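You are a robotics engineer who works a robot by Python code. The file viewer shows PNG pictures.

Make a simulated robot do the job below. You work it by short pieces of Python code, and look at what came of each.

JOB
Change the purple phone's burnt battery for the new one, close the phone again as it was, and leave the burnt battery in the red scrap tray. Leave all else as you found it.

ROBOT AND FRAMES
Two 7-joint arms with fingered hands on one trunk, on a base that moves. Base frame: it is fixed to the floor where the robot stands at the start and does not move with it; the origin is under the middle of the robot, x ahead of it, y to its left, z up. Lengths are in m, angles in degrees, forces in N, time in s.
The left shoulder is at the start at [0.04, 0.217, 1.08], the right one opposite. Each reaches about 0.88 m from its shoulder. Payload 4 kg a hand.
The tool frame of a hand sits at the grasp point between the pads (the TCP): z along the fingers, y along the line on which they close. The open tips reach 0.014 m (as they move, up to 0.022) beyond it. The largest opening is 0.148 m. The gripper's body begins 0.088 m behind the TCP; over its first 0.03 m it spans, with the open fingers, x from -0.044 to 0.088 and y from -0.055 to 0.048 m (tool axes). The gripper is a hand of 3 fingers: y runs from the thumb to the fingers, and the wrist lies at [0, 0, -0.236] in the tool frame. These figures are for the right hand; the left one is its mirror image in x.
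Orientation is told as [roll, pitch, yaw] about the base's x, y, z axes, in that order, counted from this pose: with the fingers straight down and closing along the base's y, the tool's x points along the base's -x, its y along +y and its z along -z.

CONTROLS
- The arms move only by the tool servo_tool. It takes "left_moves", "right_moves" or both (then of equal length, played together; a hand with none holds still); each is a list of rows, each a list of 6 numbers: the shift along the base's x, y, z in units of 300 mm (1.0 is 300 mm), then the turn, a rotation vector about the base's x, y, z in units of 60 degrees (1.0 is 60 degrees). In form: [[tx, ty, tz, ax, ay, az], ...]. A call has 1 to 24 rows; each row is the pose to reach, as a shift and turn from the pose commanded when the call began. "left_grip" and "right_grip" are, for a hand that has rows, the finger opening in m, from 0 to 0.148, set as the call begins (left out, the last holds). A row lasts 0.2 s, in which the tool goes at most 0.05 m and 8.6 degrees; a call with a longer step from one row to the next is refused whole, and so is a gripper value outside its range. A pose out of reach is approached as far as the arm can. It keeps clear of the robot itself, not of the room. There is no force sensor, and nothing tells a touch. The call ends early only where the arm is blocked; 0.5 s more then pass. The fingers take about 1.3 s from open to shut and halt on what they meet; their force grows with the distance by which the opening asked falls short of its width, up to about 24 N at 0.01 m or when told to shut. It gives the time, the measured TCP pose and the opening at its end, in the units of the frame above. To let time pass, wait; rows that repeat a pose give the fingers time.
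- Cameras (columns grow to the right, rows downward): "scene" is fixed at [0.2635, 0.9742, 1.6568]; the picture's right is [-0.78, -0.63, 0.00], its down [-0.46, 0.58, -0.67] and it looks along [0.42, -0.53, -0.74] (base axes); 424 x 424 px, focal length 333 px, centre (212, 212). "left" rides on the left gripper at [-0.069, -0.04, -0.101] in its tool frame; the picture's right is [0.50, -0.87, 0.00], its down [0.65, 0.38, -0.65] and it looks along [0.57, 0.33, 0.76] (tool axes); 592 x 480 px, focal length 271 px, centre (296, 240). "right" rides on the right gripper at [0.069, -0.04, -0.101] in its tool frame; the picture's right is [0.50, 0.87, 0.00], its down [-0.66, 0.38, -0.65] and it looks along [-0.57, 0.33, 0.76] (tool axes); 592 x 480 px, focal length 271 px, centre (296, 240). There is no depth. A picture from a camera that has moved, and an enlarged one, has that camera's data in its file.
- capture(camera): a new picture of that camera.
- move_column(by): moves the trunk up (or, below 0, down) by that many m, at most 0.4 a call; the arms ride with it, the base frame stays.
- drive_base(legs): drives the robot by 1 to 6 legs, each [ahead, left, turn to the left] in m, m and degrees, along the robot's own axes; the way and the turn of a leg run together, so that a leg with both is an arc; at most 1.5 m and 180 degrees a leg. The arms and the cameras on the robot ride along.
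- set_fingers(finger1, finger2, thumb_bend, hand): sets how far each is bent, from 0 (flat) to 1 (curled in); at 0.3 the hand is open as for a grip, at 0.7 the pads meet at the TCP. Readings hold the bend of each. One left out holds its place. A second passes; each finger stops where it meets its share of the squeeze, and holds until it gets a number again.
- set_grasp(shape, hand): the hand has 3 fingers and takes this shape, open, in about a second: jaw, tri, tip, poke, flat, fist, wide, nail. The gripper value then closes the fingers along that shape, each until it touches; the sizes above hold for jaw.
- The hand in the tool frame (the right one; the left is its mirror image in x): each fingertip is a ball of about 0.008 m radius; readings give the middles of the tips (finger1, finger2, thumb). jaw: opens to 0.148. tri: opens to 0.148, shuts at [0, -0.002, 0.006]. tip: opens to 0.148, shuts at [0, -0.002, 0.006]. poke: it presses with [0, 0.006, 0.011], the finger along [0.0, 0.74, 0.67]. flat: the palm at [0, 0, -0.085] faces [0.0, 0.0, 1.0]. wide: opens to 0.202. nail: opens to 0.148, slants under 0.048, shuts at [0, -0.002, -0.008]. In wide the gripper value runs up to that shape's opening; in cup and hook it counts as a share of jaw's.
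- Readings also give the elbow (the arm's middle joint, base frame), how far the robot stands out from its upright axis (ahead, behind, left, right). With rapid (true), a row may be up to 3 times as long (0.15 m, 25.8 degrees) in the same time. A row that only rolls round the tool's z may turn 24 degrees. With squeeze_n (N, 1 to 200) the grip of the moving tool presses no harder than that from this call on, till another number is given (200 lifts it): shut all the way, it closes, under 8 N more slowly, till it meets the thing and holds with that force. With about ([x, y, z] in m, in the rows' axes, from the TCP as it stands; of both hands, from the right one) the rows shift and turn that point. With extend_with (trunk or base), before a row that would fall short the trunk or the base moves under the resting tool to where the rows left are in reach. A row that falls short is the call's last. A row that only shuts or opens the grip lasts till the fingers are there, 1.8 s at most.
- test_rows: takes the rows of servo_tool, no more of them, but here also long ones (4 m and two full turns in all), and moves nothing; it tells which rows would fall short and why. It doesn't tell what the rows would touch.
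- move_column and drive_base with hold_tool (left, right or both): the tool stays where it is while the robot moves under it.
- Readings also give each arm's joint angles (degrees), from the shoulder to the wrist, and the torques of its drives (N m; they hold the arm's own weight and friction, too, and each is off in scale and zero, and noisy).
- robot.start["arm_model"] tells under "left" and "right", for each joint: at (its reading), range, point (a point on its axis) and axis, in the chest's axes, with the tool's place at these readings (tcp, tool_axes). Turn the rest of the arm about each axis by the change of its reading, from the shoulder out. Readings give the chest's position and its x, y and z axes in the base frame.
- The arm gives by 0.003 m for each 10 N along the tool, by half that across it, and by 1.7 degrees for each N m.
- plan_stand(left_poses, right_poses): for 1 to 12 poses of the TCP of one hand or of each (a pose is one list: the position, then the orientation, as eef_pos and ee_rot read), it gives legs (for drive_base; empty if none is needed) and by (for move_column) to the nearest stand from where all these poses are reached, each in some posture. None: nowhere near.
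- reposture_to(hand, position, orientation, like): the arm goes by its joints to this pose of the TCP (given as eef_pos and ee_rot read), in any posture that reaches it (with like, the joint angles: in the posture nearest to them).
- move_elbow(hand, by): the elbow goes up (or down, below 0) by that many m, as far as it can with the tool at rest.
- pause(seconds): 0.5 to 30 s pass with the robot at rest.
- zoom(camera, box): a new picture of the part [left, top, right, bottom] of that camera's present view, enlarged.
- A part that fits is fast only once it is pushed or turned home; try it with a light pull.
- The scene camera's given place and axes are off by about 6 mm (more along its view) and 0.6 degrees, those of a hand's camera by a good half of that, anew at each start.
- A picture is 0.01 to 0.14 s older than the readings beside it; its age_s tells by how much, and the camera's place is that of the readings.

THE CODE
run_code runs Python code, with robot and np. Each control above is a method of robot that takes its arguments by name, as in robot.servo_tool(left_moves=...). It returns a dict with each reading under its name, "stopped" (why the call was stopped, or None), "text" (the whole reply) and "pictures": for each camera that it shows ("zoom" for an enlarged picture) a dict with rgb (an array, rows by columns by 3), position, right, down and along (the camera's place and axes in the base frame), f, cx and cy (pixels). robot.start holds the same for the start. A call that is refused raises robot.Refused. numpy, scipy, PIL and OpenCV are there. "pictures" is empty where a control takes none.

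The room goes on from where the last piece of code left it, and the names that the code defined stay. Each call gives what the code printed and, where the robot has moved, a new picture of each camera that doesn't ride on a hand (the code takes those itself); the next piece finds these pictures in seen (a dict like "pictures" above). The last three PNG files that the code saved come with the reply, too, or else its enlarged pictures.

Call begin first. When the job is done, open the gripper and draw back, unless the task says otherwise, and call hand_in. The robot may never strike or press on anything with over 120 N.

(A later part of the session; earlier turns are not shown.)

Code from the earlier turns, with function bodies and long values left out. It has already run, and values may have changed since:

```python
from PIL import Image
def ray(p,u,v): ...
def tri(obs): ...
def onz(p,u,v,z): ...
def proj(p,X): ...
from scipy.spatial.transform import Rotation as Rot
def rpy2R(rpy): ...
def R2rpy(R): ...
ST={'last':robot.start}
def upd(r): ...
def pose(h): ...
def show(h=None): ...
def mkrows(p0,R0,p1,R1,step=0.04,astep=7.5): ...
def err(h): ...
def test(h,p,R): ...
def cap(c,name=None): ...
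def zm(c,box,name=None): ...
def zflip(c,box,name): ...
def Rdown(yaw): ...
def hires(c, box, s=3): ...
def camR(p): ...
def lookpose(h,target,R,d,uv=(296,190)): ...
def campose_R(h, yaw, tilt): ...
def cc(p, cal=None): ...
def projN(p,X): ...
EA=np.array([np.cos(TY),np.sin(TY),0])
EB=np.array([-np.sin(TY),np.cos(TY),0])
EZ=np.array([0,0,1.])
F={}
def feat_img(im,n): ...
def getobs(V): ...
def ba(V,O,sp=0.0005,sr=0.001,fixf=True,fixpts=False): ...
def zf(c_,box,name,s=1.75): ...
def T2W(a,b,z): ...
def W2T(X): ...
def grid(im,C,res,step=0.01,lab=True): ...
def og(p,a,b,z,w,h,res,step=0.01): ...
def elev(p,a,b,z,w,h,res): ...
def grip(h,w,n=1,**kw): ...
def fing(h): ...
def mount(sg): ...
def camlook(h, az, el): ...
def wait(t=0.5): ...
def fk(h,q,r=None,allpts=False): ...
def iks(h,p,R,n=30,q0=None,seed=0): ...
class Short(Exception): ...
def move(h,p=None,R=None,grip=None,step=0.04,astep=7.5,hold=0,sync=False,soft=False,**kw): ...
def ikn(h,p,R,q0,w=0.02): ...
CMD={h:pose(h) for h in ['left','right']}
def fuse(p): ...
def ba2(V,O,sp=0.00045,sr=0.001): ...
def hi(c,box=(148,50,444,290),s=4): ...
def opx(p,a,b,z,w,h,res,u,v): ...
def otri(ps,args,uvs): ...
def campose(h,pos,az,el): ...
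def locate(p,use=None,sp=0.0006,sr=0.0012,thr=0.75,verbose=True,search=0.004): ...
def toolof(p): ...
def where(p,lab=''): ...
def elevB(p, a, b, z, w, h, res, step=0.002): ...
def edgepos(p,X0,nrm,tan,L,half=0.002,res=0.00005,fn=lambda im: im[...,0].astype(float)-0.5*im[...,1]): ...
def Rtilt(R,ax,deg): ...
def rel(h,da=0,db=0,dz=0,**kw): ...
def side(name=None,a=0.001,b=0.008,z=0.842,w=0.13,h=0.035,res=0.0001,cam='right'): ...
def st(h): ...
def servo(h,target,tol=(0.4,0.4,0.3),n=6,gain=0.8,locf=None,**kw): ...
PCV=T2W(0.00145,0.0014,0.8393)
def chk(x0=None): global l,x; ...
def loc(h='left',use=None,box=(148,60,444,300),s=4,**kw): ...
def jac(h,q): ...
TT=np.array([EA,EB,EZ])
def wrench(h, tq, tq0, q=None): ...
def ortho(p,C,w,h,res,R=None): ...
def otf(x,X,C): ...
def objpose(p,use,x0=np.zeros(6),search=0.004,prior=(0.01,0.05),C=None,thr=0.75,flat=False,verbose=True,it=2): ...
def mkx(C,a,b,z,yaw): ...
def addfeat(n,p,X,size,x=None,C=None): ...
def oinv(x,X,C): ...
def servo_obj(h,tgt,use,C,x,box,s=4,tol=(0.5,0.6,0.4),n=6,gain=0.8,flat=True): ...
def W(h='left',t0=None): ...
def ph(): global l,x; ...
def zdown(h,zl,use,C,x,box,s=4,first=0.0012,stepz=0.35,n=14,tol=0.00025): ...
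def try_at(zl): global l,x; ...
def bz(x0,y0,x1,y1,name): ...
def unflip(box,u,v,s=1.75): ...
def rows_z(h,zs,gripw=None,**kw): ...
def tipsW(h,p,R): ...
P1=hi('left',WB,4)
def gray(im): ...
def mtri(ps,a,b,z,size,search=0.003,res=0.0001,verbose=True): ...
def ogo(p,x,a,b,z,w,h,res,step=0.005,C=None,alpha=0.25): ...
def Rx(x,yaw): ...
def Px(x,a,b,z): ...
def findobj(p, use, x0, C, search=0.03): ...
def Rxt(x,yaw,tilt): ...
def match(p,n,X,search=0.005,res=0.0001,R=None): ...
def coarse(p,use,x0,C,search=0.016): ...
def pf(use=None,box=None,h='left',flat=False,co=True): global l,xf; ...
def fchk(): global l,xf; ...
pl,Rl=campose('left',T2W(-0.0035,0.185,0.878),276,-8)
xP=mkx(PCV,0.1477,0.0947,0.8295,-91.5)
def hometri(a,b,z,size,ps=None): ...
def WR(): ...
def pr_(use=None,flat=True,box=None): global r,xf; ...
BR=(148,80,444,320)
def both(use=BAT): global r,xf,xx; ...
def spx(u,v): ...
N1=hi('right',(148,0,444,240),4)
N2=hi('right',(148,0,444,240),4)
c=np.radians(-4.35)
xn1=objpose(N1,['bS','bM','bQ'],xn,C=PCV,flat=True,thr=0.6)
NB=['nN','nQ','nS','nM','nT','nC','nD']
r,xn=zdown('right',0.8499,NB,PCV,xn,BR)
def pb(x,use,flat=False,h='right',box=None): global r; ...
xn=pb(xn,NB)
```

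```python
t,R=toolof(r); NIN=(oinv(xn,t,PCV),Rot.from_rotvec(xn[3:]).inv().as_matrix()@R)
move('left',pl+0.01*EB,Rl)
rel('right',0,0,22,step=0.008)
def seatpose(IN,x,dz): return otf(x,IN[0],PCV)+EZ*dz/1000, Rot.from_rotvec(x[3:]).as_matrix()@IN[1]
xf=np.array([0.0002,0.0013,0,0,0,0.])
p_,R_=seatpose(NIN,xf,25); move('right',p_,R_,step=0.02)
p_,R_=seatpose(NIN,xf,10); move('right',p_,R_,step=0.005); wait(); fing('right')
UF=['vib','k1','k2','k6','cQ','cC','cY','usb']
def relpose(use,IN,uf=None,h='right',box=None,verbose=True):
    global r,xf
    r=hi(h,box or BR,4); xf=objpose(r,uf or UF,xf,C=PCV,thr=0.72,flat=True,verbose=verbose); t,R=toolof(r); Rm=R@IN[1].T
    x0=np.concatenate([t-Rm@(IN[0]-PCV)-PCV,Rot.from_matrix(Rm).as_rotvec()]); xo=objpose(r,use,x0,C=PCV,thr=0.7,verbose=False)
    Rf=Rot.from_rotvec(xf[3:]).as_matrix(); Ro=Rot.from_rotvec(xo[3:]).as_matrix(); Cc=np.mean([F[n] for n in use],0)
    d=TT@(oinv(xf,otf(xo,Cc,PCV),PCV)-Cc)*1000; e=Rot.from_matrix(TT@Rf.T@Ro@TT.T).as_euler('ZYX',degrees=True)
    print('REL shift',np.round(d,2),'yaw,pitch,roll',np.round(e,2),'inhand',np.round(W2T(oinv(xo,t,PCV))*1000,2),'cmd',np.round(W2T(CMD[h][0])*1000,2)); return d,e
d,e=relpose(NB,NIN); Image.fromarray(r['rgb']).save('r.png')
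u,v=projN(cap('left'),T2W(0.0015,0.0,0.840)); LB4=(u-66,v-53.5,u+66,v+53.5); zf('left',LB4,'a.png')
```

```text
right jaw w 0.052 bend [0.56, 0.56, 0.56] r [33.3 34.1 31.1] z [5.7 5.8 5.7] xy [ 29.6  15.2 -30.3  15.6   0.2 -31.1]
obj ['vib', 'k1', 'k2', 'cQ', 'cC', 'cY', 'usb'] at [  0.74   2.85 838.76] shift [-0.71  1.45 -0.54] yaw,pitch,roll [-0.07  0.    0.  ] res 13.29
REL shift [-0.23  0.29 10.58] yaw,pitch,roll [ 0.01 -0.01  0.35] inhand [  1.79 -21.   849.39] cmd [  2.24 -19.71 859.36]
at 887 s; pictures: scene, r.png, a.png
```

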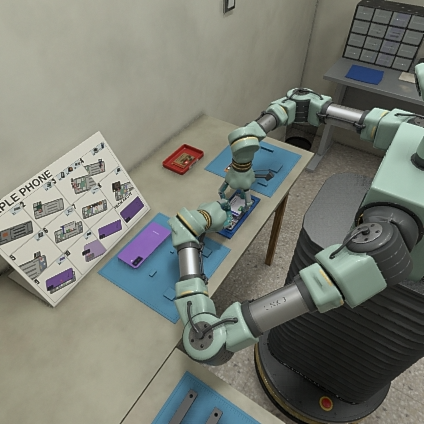

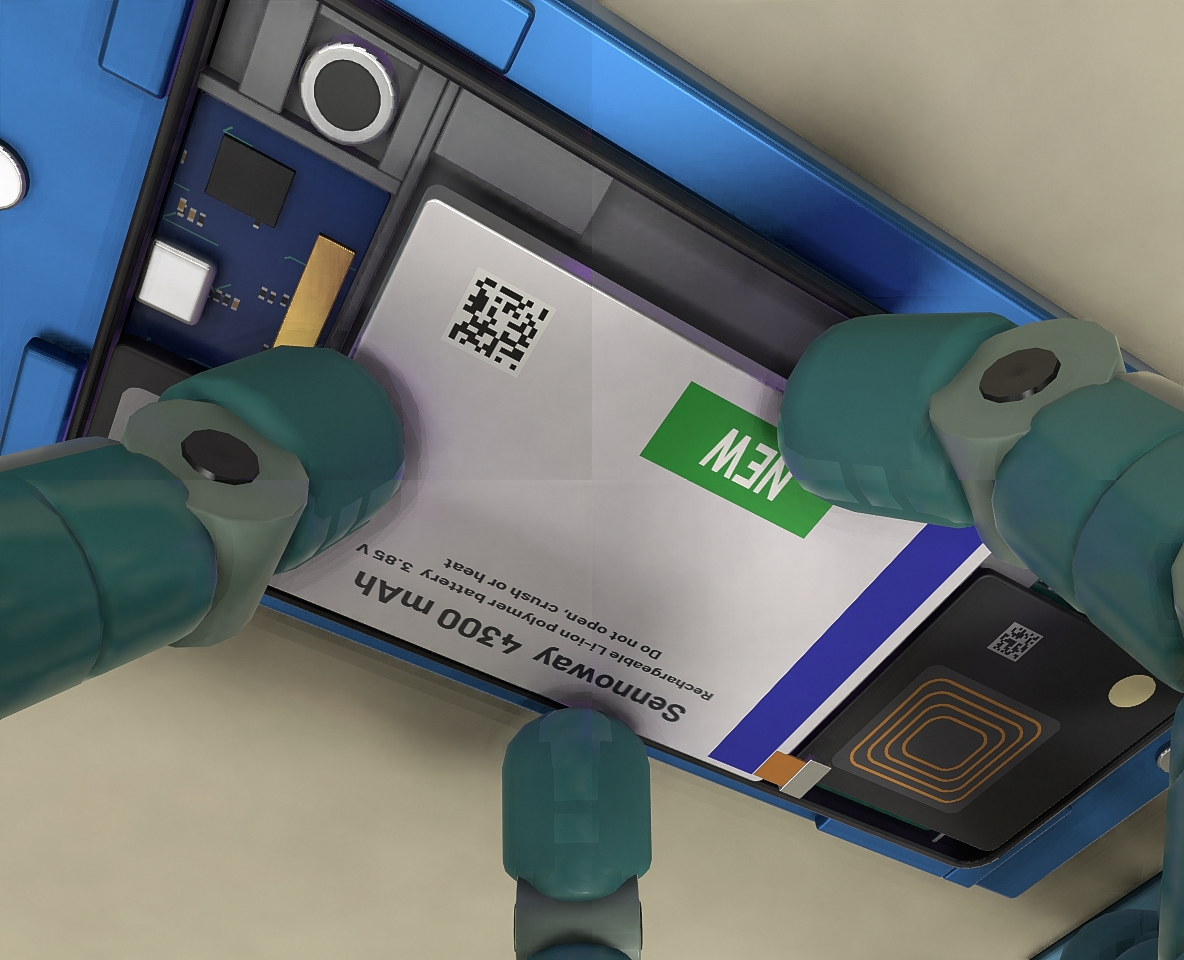

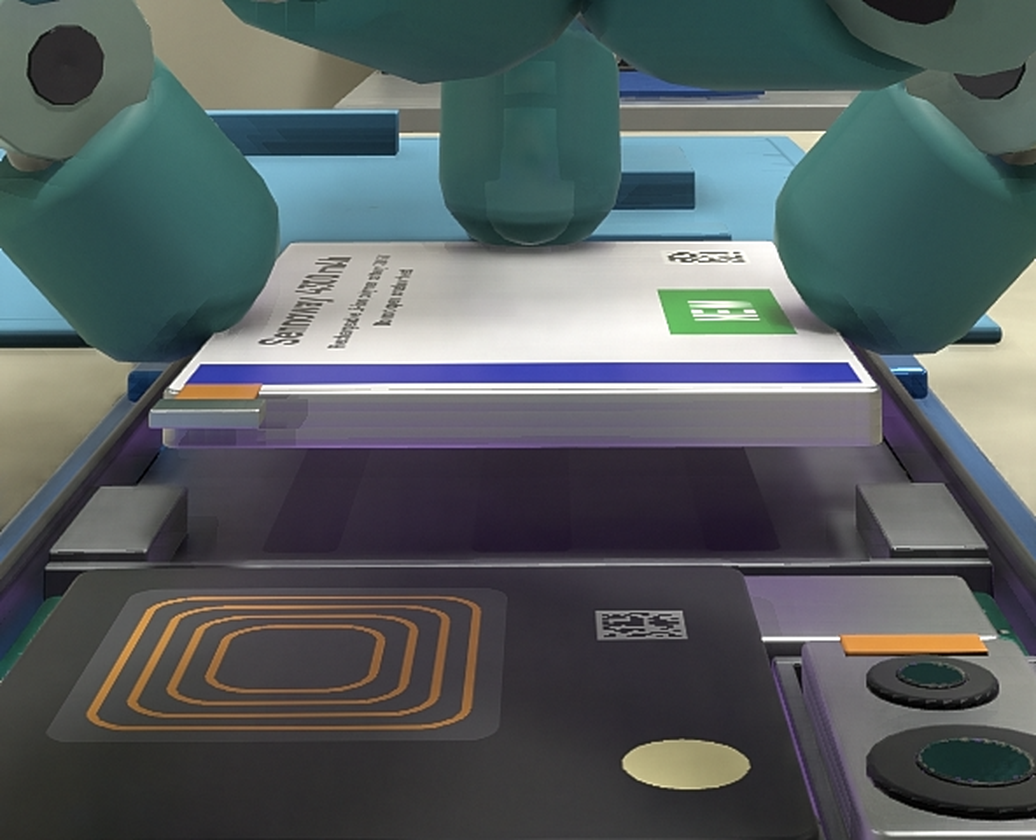

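```python
UF=['vib','k1','k2','cQ','cC','cY']
move('right',CMD['right'][0]+EZ*(-0.0052),Rtilt(CMD['right'][1],EA,-0.3),step=0.002); wait()
d,e=relpose(NB,NIN); TQR=list(ST['last']['right_joint torques']); zf('left',LB4,'a.png')
```

```text
obj ['vib', 'k1', 'k2', 'cQ', 'cC', 'cY'] at [  1.41   2.48 840.11] shift [-0.04  1.08  0.81] yaw,pitch,roll [-0.08  0.    0.  ] res 2.03
REL shift [-0.28  0.72  4.64] yaw,pitch,roll [ 0.   -0.12 -0.05] inhand [  1.79 -21.01 849.39] cmd [  2.24 -19.71 854.16]
at 888 s; pictures: scene, a.png
```

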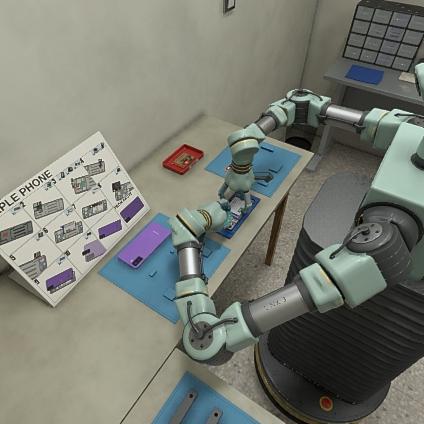

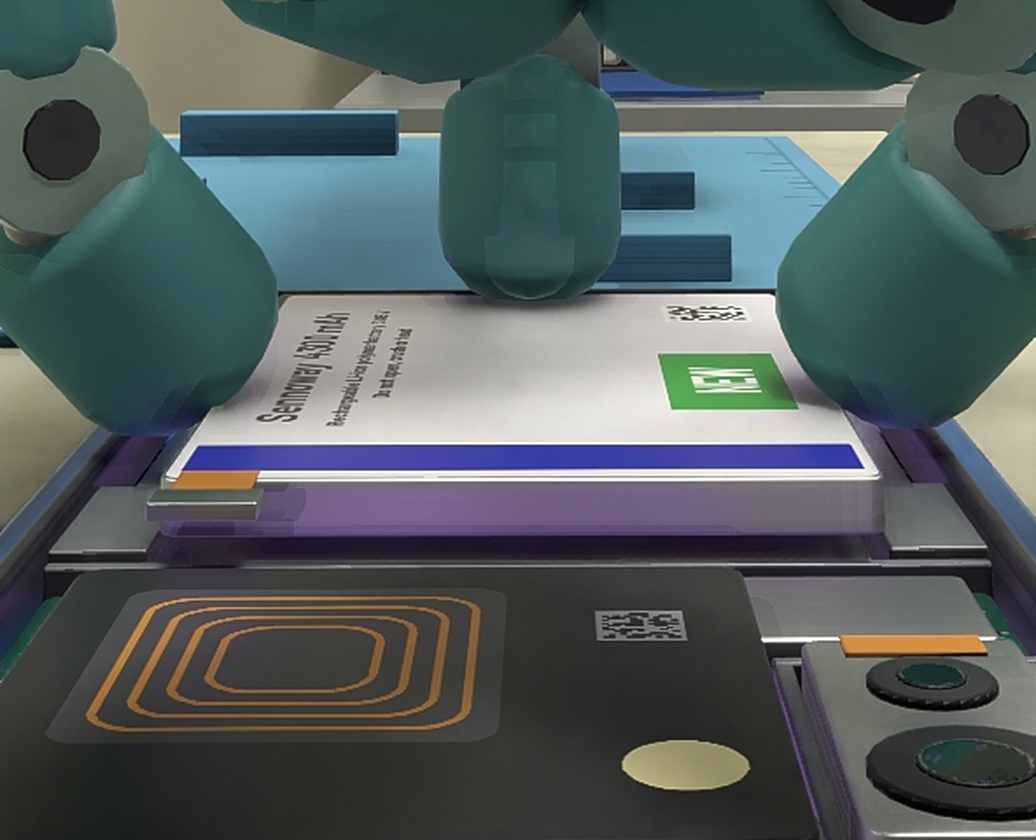

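```python
rel('right',0.1,-0.55,-0.3,step=0.001); wait(); d,e=relpose(NB,NIN,verbose=False)
rel('right',0,0,-1.6,step=0.001); wait(); d,e=relpose(NB,NIN,verbose=False); print(WR())
zf('left',LB4,'a.png')
```

```text
REL shift [-0.4  -1.24  4.82] yaw,pitch,roll [ 0.01 -0.14 -0.04] inhand [  1.79 -21.01 849.4 ] cmd [  2.34 -20.26 853.86]
REL shift [-0.49 -2.15  3.33] yaw,pitch,roll [ 0.07 -0.18 -0.04] inhand [  1.79 -21.05 849.39] cmd [  2.34 -20.26 852.26]
[ 0.2 -1.3  0.8]
at 891 s; pictures: scene, a.png
```

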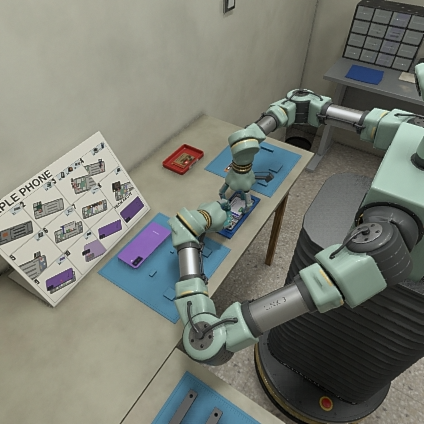

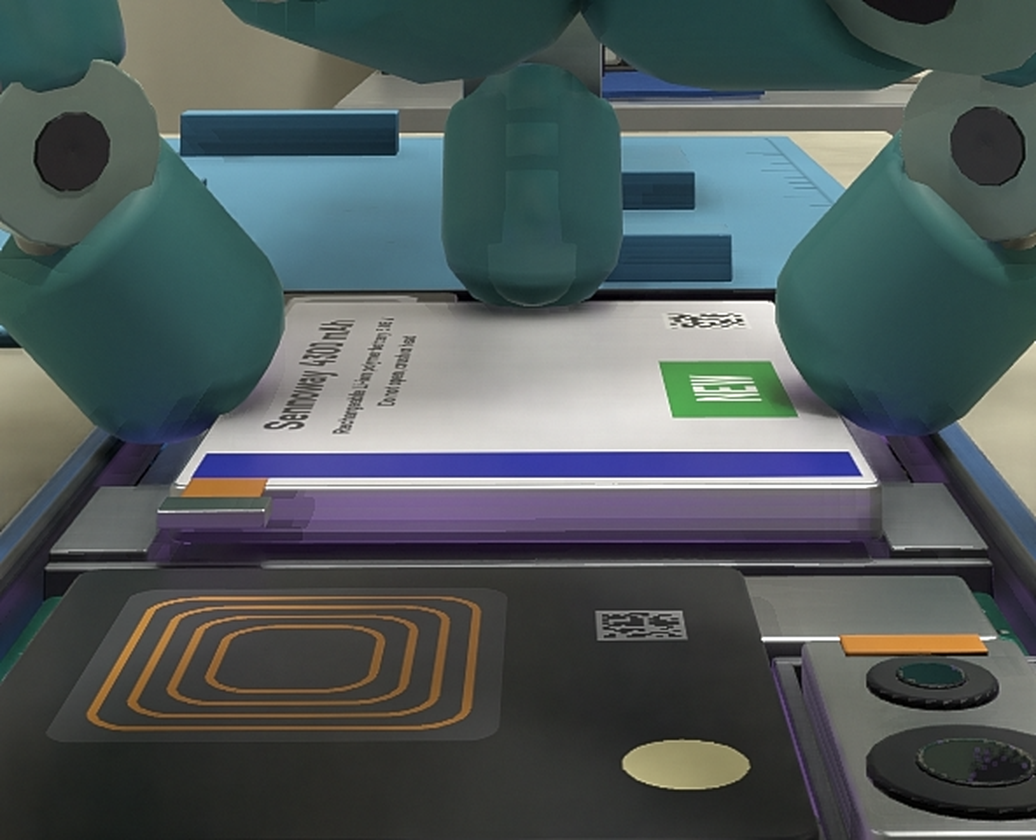

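```python
for i in range(6):
    if d[1]>-0.15: break
    rel('right',0.1 if i==0 else 0,0.45,0.3 if i==0 else 0,step=0.001); wait(); d,e=relpose(NB,NIN,verbose=False)
print(WR()); zf('left',LB4,'a.png')
```

```text
REL shift [-0.21 -1.84  3.96] yaw,pitch,roll [ 0.01 -0.13 -0.06] inhand [  1.79 -21.02 849.39] cmd [  2.44 -19.81 852.56]
REL shift [-0.25 -0.56  3.27] yaw,pitch,roll [-0.02 -0.09 -0.11] inhand [  1.79 -21.02 849.39] cmd [  2.44 -19.36 852.56]
REL shift [0.87 0.38 3.89] yaw,pitch,roll [-0.01 -0.13 -0.09] inhand [  1.79 -21.03 849.39] cmd [  2.44 -18.91 852.56]
[-1.9 -0.2 -0.2]
at 894 s; pictures: scene, a.png
```

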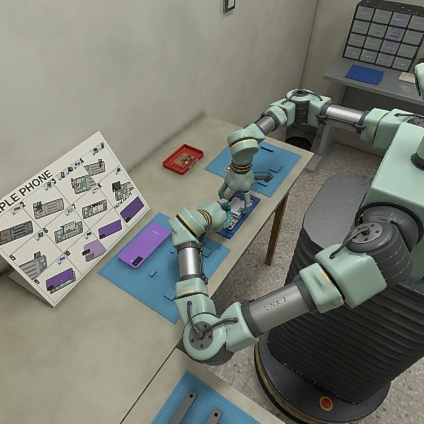

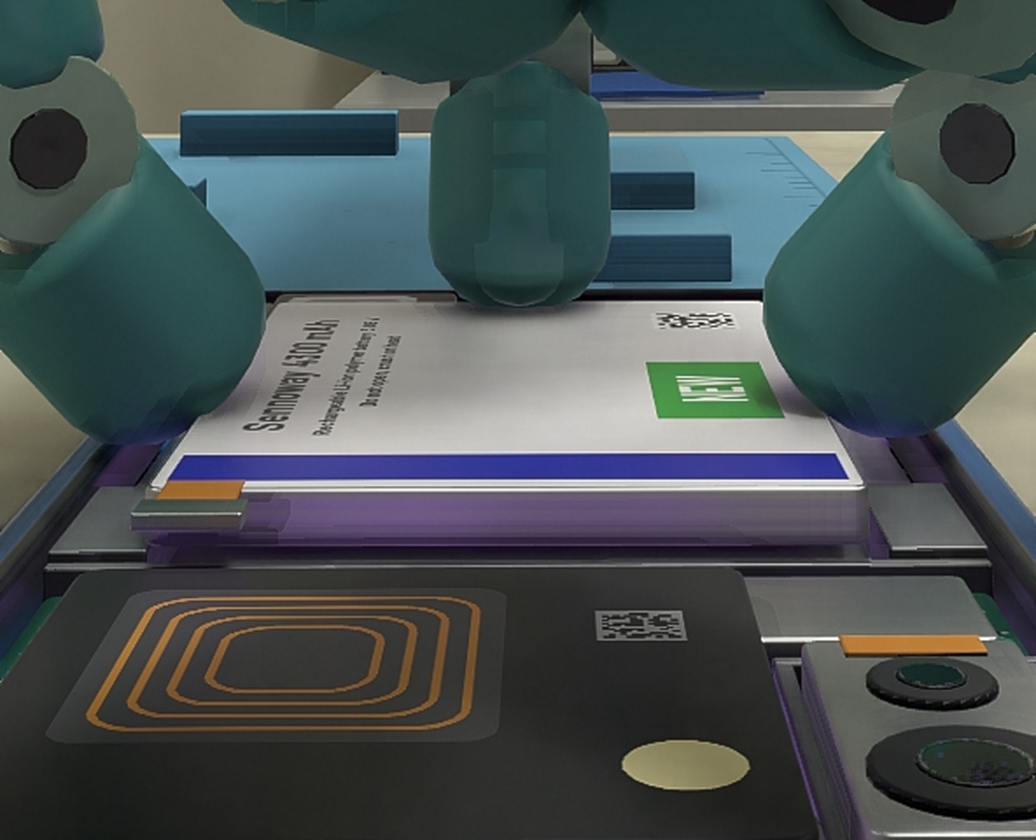

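```python
for i in range(8):
    ea=-(d[0]+0.15); eb=-(d[1]-0.2)
    da=np.clip(ea*0.5,-0.5,0.5) if abs(ea)>0.3 else 0; db=np.clip(eb*0.4,-0.4,0.4) if abs(eb)>0.35 else 0
    ok=abs(ea)<0.5 and abs(eb)<0.55
    rel('right',da,db,-0.9 if ok else -0.2,step=0.001); wait(); d,e=relpose(NB,NIN,verbose=False); print('   F',WR())
    if d[2]<1.2 or WR()[2]<-4: break
zf('left',LB4,'a.png')
```

```text
REL shift [0.2  0.27 3.31] yaw,pitch,roll [ 0.02 -0.12 -0.05] inhand [  1.79 -21.03 849.39] cmd [  1.94 -18.91 852.36]
   F [-0.1 -0.3 -0.6]
REL shift [-0.37  0.07  2.82] yaw,pitch,roll [ 0.02 -0.15 -0.08] inhand [  1.78 -21.03 849.39] cmd [  1.76 -18.91 851.46]
   F [0.9 0.5 1. ]
REL shift [-0.11  0.38  2.28] yaw,pitch,roll [-0.01 -0.15 -0.08] inhand [  1.79 -21.03 849.39] cmd [  1.76 -18.91 850.56]
   F [ 0.8  1.1 -0.8]
REL shift [0.1  0.47 0.77] yaw,pitch,roll [ 0.02 -0.12 -0.02] inhand [  1.78 -20.87 849.41] cmd [  1.76 -18.91 849.66]
   F [-1.1  1.1  0.3]
at 898 s; pictures: scene, a.png
```

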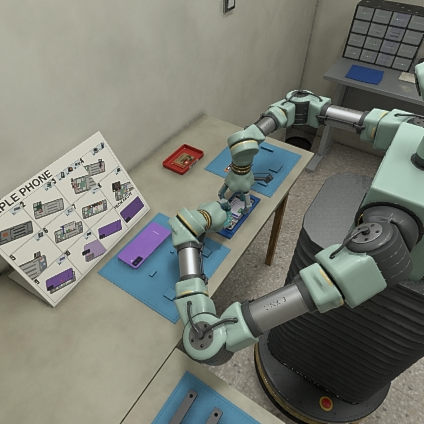

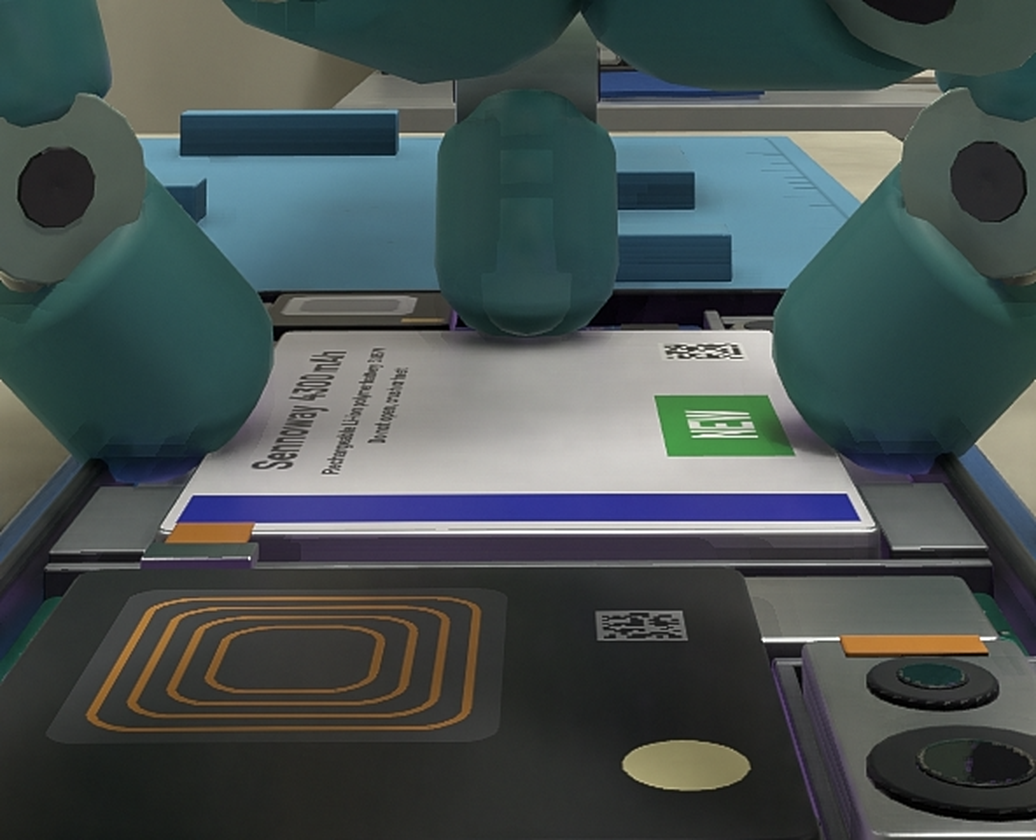

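```python
for i in range(3):
    rel('right',0,0,-1.3,step=0.001); wait(); d,e=relpose(NB,NIN,verbose=False); print('   F',WR())
fing('right'); zf('left',LB4,'a.png')
```

```text
REL shift [0.02 0.07 0.03] yaw,pitch,roll [ 0.04 -0.01 -0.04] inhand [  1.82 -20.6  849.37] cmd [  1.76 -18.91 848.36]
   F [ 0.3  3.  -1.8]
REL shift [0.   0.07 0.06] yaw,pitch,roll [ 0.    0.01 -0.07] inhand [  1.64 -20.38 849.31] cmd [  1.76 -18.91 847.06]
   F [-4.5  1.7 -2.5]
REL shift [0.03 0.07 0.01] yaw,pitch,roll [ 0.03 -0.06 -0.01] inhand [  1.55 -20.21 849.15] cmd [  1.76 -18.91 845.76]
   F [-1.8  2.9 -7.1]
right jaw w 0.0525 bend [0.56, 0.56, 0.56] r [34.3 34.6 31.1] z [4.8 5.3 5.7] xy [ 30.8  15.2 -31.1  15.2   0.2 -31.1]
at 901 s; pictures: scene, a.png
```

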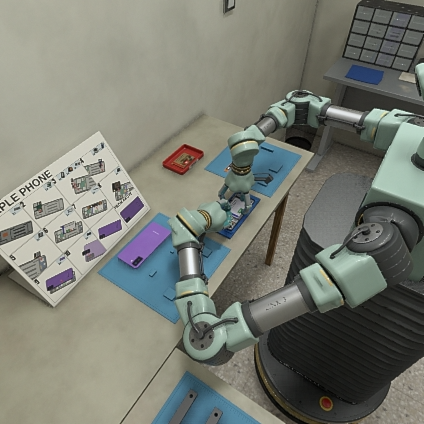

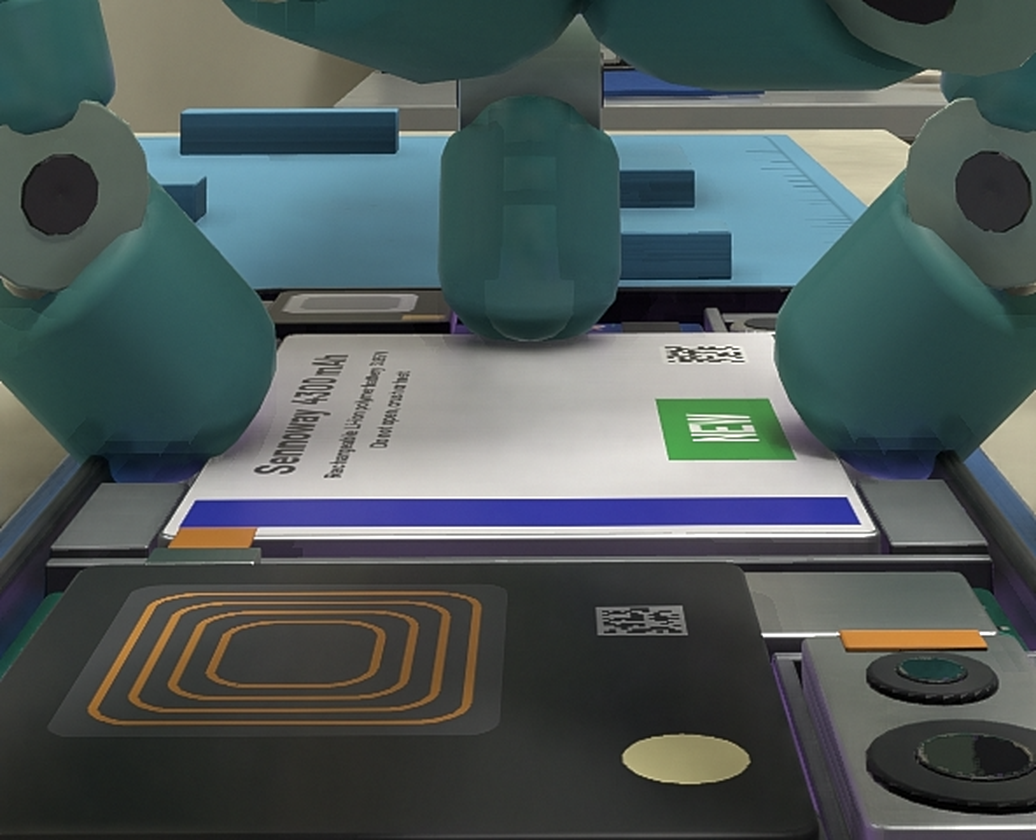

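```python
rel('right',0,-0.5,3.5,step=0.001); wait(); d,e=relpose(NB,NIN); print('   F',WR())
rel('right',0,0,1.8,step=0.001); wait(); d,e=relpose(NB,NIN); print('   F',WR()); objpose(r,UF,xf,C=PCV)
zf('left',LB4,'a.png')
```

```text
obj ['vib', 'k1', 'k2', 'cQ', 'cC', 'cY'] at [  1.83   2.27 839.6 ] shift [0.38 0.87 0.3 ] yaw,pitch,roll [ 0.03  0.   -0.  ] res 2.98
REL shift [-0.    0.08  0.08] yaw,pitch,roll [-0.    0.01 -0.11] inhand [  1.56 -20.61 849.31] cmd [  1.76 -19.41 849.26]
   F [-2.7  0.3  0.8]
obj ['vib', 'k1', 'k2', 'cQ', 'cC', 'cY'] at [  1.07   3.4  841.45] shift [-0.38  2.    2.15] yaw,pitch,roll [-0.04  0.    0.  ] res 2.67
REL shift [ 0.04  0.07 -0.03] yaw,pitch,roll [ 0.04  0.08 -0.02] inhand [  1.61 -20.67 849.33] cmd [  1.76 -19.41 851.06]
   F [-0.4  0.1  0.8]
obj ['vib', 'k1', 'k2', 'cQ', 'cC', 'cY'] at [  1.09   3.4  841.41] shift [-0.36  2.    2.11] yaw,pitch,roll [-0.03  0.24  0.03] res 2.25
at 904 s; pictures: scene, a.png
```

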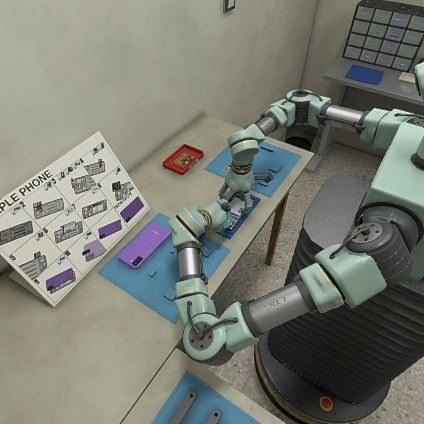

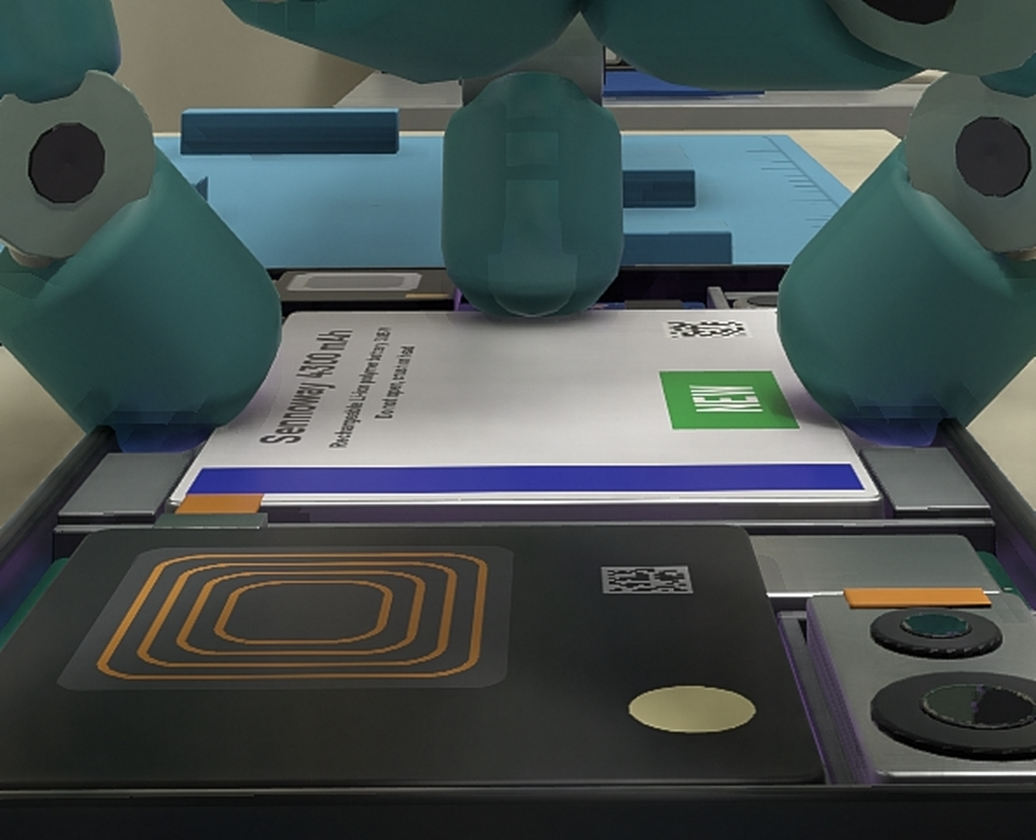

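```python
rel('right',0,0,-3.0,step=0.001); wait(); d,e=relpose(NB,NIN); print('   F',WR())
zf('left',LB4,'a.png')
```

```text
obj ['vib', 'k1', 'k2', 'cQ', 'cC', 'cY'] at [ -0.27   2.35 838.79] shift [-1.72  0.95 -0.51] yaw,pitch,roll [-0.06  0.    0.  ] res 2.38
REL shift [0.02 0.07 0.04] yaw,pitch,roll [ 0.02 -0.09 -0.07] inhand [  1.56 -20.77 849.3 ] cmd [  1.76 -19.41 848.06]
   F [-3.   0.2 -1. ]
at 906 s; pictures: scene, a.png
```

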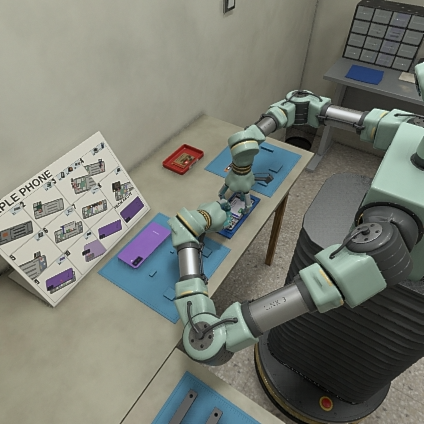

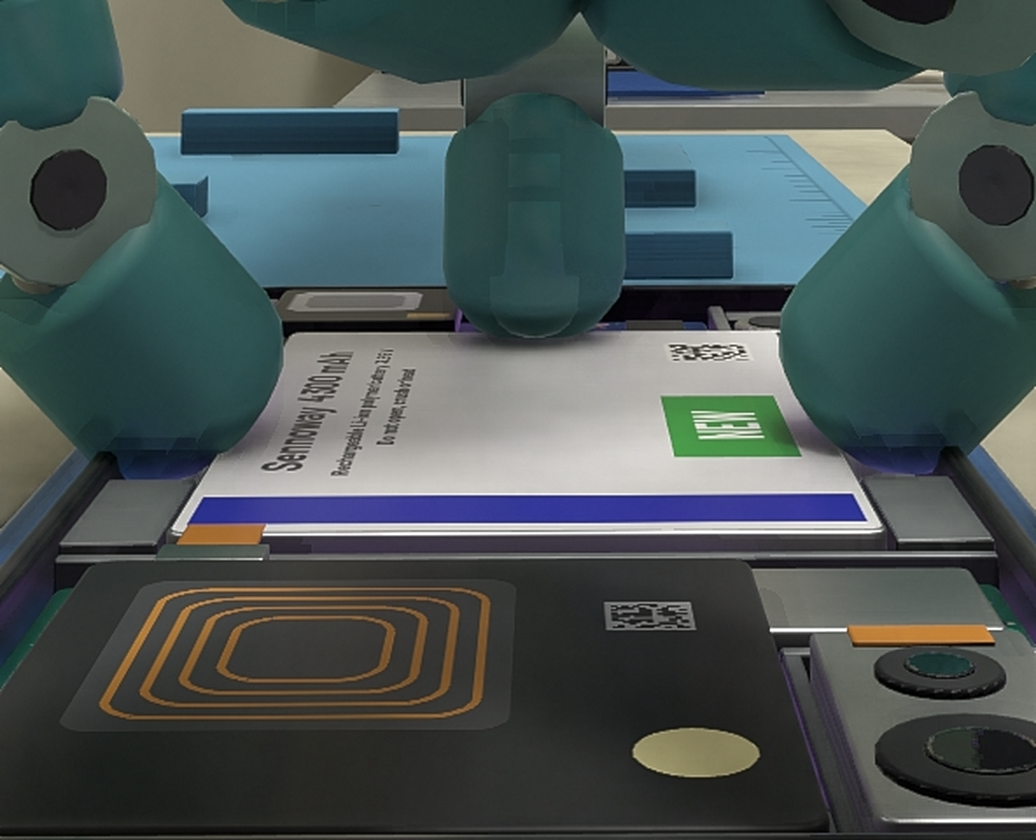

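```python
rel('right',0.4,0,-0.8,step=0.001)
grip('right',0.058,n=2); fing('right'); rel('right',0,0,5,step=0.002); rel('right',0,0,15); wait()
r=hi('right',BR,4); xf=objpose(r,UF,xf,C=PCV,flat=True,thr=0.72); xo=objpose(r,NB,xf,C=PCV,flat=True,thr=0.7)
Image.fromarray(ogo(r,xf,0.00145,-0.005,0.8369,0.15,0.088,0.0001)).save('a.png')
```

```text
right jaw w 0.059 bend [0.55, 0.55, 0.54] r [37.3 37.  38.5] z [5.5 6.  6.3] xy [ 31.9  19.3 -32.1  18.5  -0.3 -38.5]
obj ['vib', 'k1', 'k2', 'cQ', 'cC', 'cY'] at [  1.52   1.7  838.35] shift [ 0.07  0.3  -0.95] yaw,pitch,roll [-0.05  0.    0.  ] res 1.77
obj ['nN', 'nQ', 'nS', 'nM', 'nT', 'nC', 'nD'] at [  1.55   1.74 838.34] shift [ 0.1   0.34 -0.96] yaw,pitch,roll [-0. -0.  0.] res 0.31
at 910 s; pictures: scene, a.png
```

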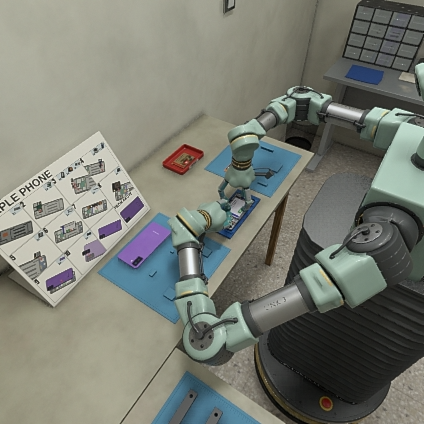

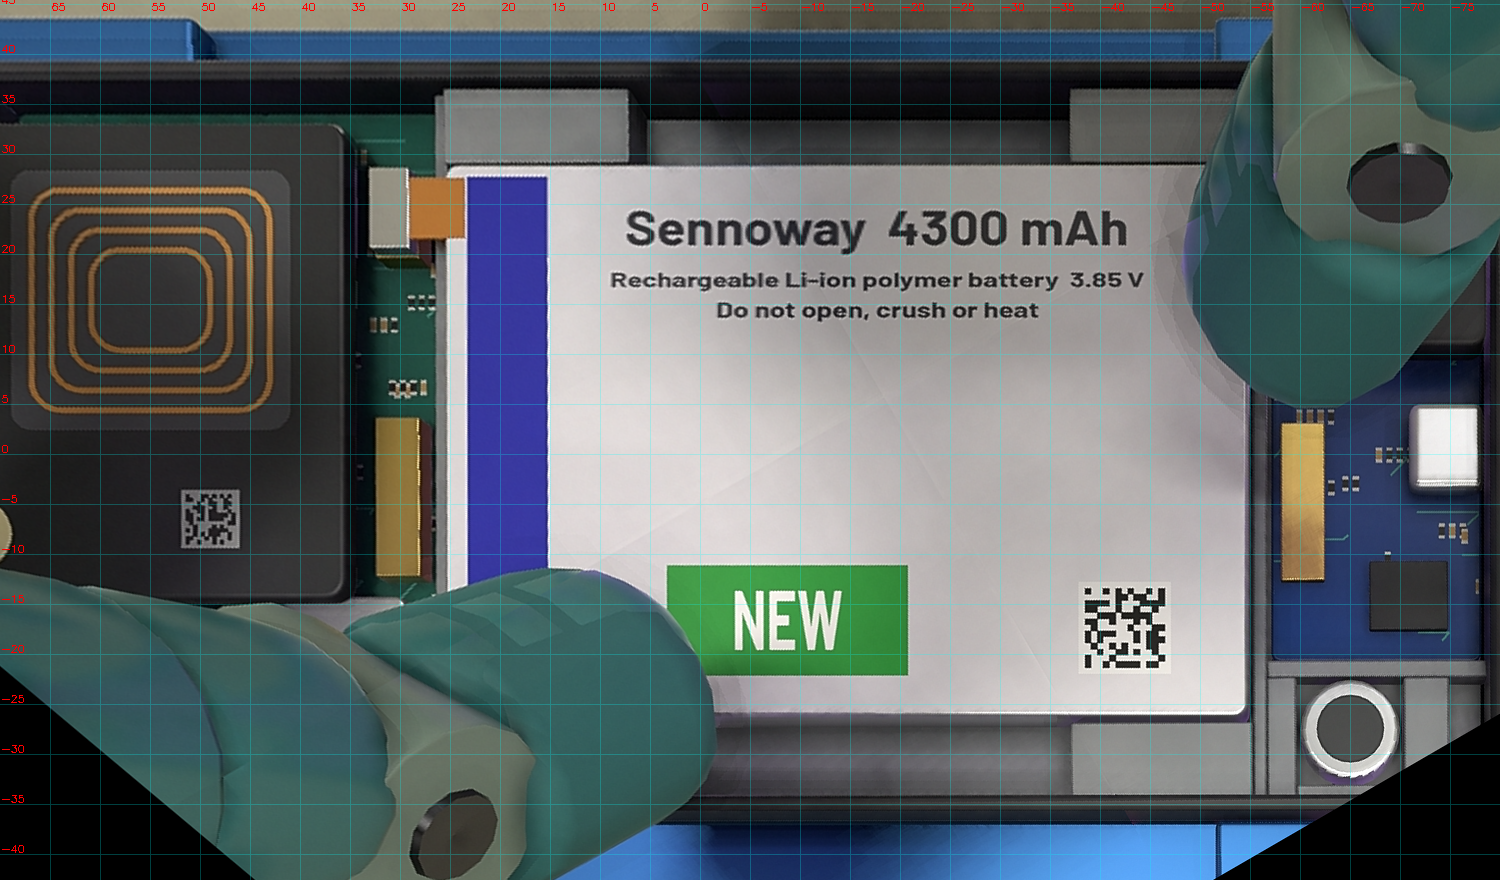

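```python
def press(h,a,b,zs,R,Fmax=10,off=14.5,step=1.0,n=10,lift=6,x=None):
    x=xf if x is None else x
    x0=np.array(x); x0[2]=0
    p=otf(x0,T2W(a/1000,b/1000,(zs+off)/1000),PCV)
    move(h,p+EZ*lift/1000,R,step=0.015); move(h,p+EZ*0.002,R,step=0.003); wait()
    t0=list(ST['last'][h+'_joint torques']); rel(h,0,0,-3,step=0.002)
    for i in range(n):
        f=W(h,t0)[0]
        if f[2]<-Fmax: break
        rel(h,0,0,-step,step=0.002)
    print('press',a,b,'cmd z',np.round(W2T(CMD[h][0])[2]*1000,1),'z',np.round(W2T(pose(h)[0])[2]*1000,1),'F',f)
    wait(); move(h,p+EZ*lift/1000,R,step=0.003)
grip('right',0,n=1,squeeze_n=24); wait(); fing('right')
press('right',1.45,-14.5,836.9,Rdown(6),Fmax=10)
press('right',17.5,26.5,836.9,Rdown(6),Fmax=10)
rel('right',0,0,20,grip=0.058); move('right',T2W(0.0015,-0.02,0.872)); wait(1.0)
r=hi('right',BR,4); xf=objpose(r,UF,xf,C=PCV,flat=True,thr=0.72); xo=objpose(r,NB,xf,C=PCV,flat=True,thr=0.7)
```

```text
right jaw w 0.0 bend [0.7, 0.7, 0.7] r [5.6 8.  5.1] z [7.6 6.  5.1] xy [ 4.   3.9 -6.5  4.7  0.2 -5.1]
press 1.45 -14.5 cmd z 845.4 z 851.6 F [  4.3   3.4 -12.7]
press 17.5 26.5 cmd z 845.4 z 851.4 F [  3.4   3.2 -12.1]
obj ['vib', 'k1', 'k2', 'cQ', 'cC', 'cY'] at [  1.4    2.46 839.26] shift [-0.05  1.06 -0.04] yaw,pitch,roll [-0.04  0.    0.  ] res 1.72
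obj ['nN', 'nQ', 'nS', 'nM', 'nT', 'nC', 'nD'] at [  1.42   2.52 839.25] shift [-0.03  1.12 -0.05] yaw,pitch,roll [-0. -0. -0.] res 0.38
at 929 s; pictures: scene, 2721_zoom.png, 2722_zoom.png, 2723_zoom.png
```

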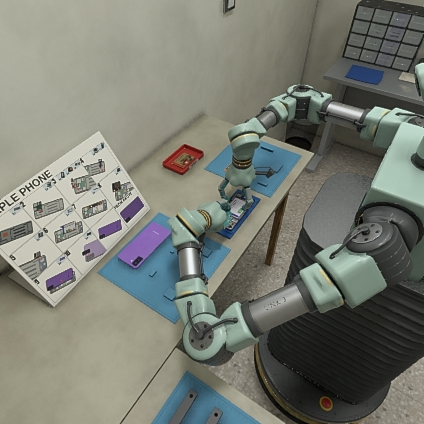

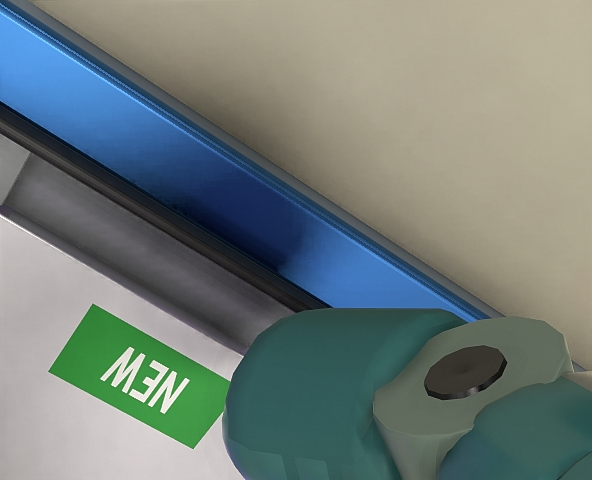

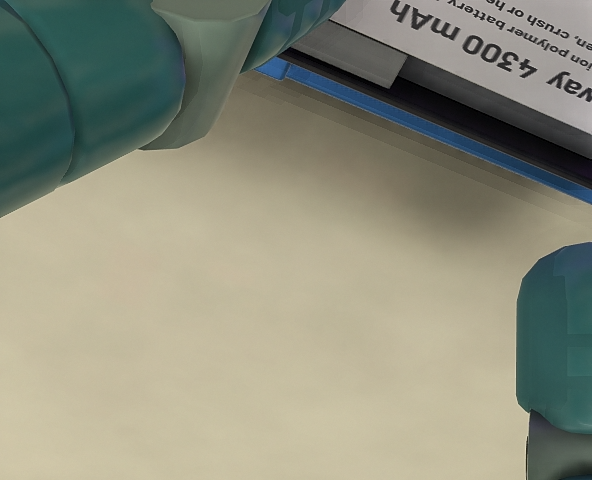

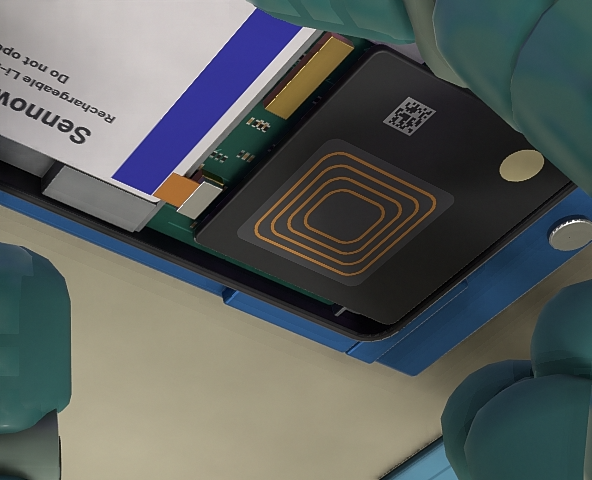

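```python
for n,(a_,b_,s_) in {'f1':(-3.5,-6.0,0.008),'f2':(-3.5,-20.0,0.008),'f3':(-3.5,17.5,0.009)}.items():
    addfeat(n,P1,T2W(a_/1000,b_/1000,0.83755),s_,xP,PCV)
FL=['fT','fM','fQ','f1','f2','f3']
move('right',T2W(0.10,-0.2,0.89),Rdown(6))
upd(robot.set_grasp(shape='nail',hand='right'))
xfl=mkx(PCV,0.1420,-0.1955,0.8268,-0.85)
Rfx=Rxt(xfl,5.9,1.7)
move('right',Px(xfl,-3.45,-50.8,858),Rfx,grip=0.025); wait(1.5); fing('right')
BR=(148,100,444,340)
r=hi('right',BR,4); xfl=coarse(r,['fT','fQ','f1','f2'],xfl,PCV,0.008); xfl=objpose(r,FL,xfl,C=PCV,thr=0.7)
r,xfl=servo_obj('right',(-0.00345,-0.0508,0.842),FL,PCV,xfl,BR,tol=(0.5,0.7,1.0),n=5,flat=False)
Image.fromarray(r['rgb']).save('r.png'); xfl=pb(xfl,FL)
```

```text
right nail w 0.0248 bend [0.69, 0.69, 0.57] r [19.6 20.9 19.6] z [-7.8 -7.8 -7.5] xy [ 16.7  10.2 -18.5   9.8  -1.  -19.6]
obj ['fT', 'f3'] at [ 141.84 -195.16  826.31] shift [ 140.39 -196.56  -12.99] yaw,pitch,roll [-0.56  0.01 -0.28] res 0.03
in obj [ -3.86 -53.48 859.61] yaw [2.22 0.03 5.57] cmd [ 136.33 -247.62  845.5 ]
in obj [ -3.76 -48.62 843.48] yaw [2.73 0.1  6.27] cmd [ 136.68 -245.56  831.4 ]
in obj [ -3.25 -50.53 841.65] yaw [2.81 0.25 6.31] cmd [ 136.88 -247.32  830.24]
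obj ['fT', 'fM', 'fQ', 'f1', 'f2', 'f3'] at [ 142.22 -194.97  828.09] shift [ 140.77 -196.37  -11.21] yaw,pitch,roll [-1.27 -0.28 -0.87] res 0.36
   in obj [ -3.24 -50.53 841.66] [2.81 0.36 6.31] cmd [ 136.9 -247.3  830.2]
at 939 s; pictures: scene, r.png
```

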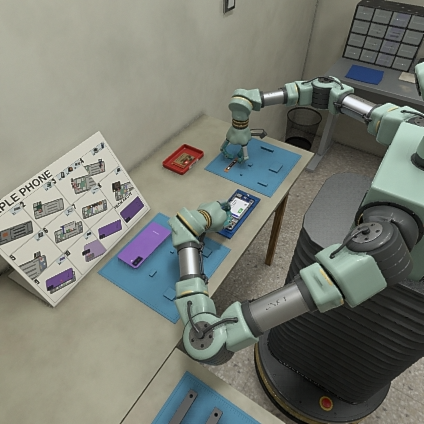

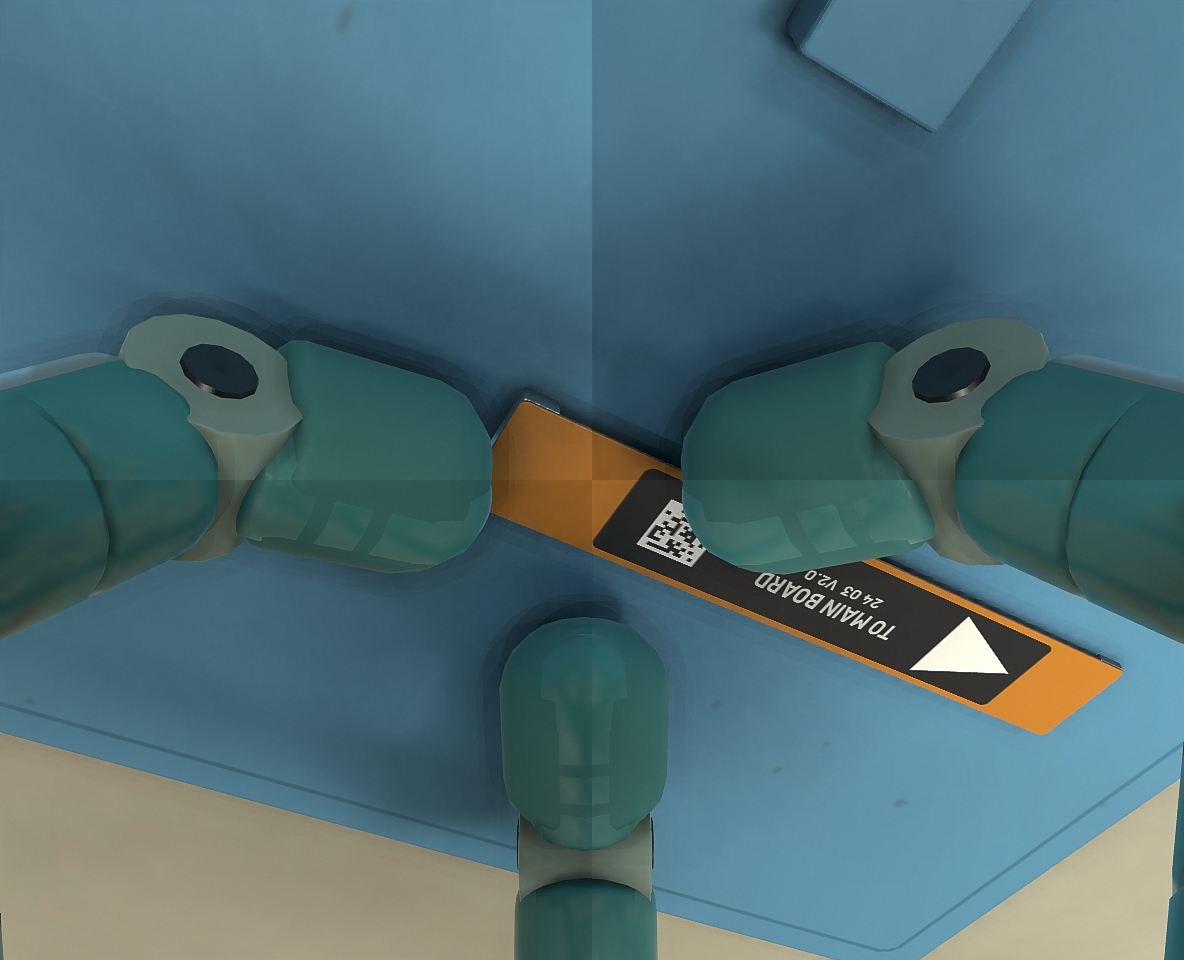

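```python
def locin(x,use,h='right',box=None,flat=False):
    global r
    r=hi(h,box or BR,4); x=objpose(r,use,x,C=PCV,flat=flat,thr=0.7,verbose=False); t,R=toolof(r); return x,W2T(oinv(x,t,PCV))*1000
rel('right',0,0,-4.0,step=0.002); wait()
for i in range(10):
    xfl,ti=locin(xfl,FL); print(np.round(ti,2),np.round(W2T(CMD['right'][0])[2]*1000,2))
    if ti[2]<835.3: break
    rel('right',0,0,-max(0.4,min(1.2,ti[2]-835.9)),step=0.001); wait()
grip('right',0,n=2,squeeze_n=5); fing('right'); xfl=pb(xfl,FL); Image.fromarray(r['rgb']).save('r.png')
```

```text
[ -2.69 -50.72 838.66] 826.24
[ -3.28 -51.25 836.32] 825.04
[ -3.46 -50.75 836.2 ] 824.62
[ -4.01 -51.23 835.58] 824.22
[ -4.02 -51.   835.51] 823.82
[ -5.1  -51.01 834.18] 823.42
right nail w 0.0121 bend [0.73, 0.71, 0.6] r [11.5 16.5 14.2] z [-8.8 -8.  -8.5] xy [  9.4   6.6 -14.7   7.4  -0.4 -14.2]
obj ['fT', 'fM', 'f1', 'f2', 'f3'] at [ 140.88 -193.29  829.21] shift [ 139.43 -194.69  -10.09] yaw,pitch,roll [ 0.3  -1.5   0.09] res 1.14
   in obj [ -5.13 -53.69 834.79] [1.79 1.54 4.73] cmd [ 136.9 -247.3  823.4]
at 946 s; pictures: scene, r.png
```

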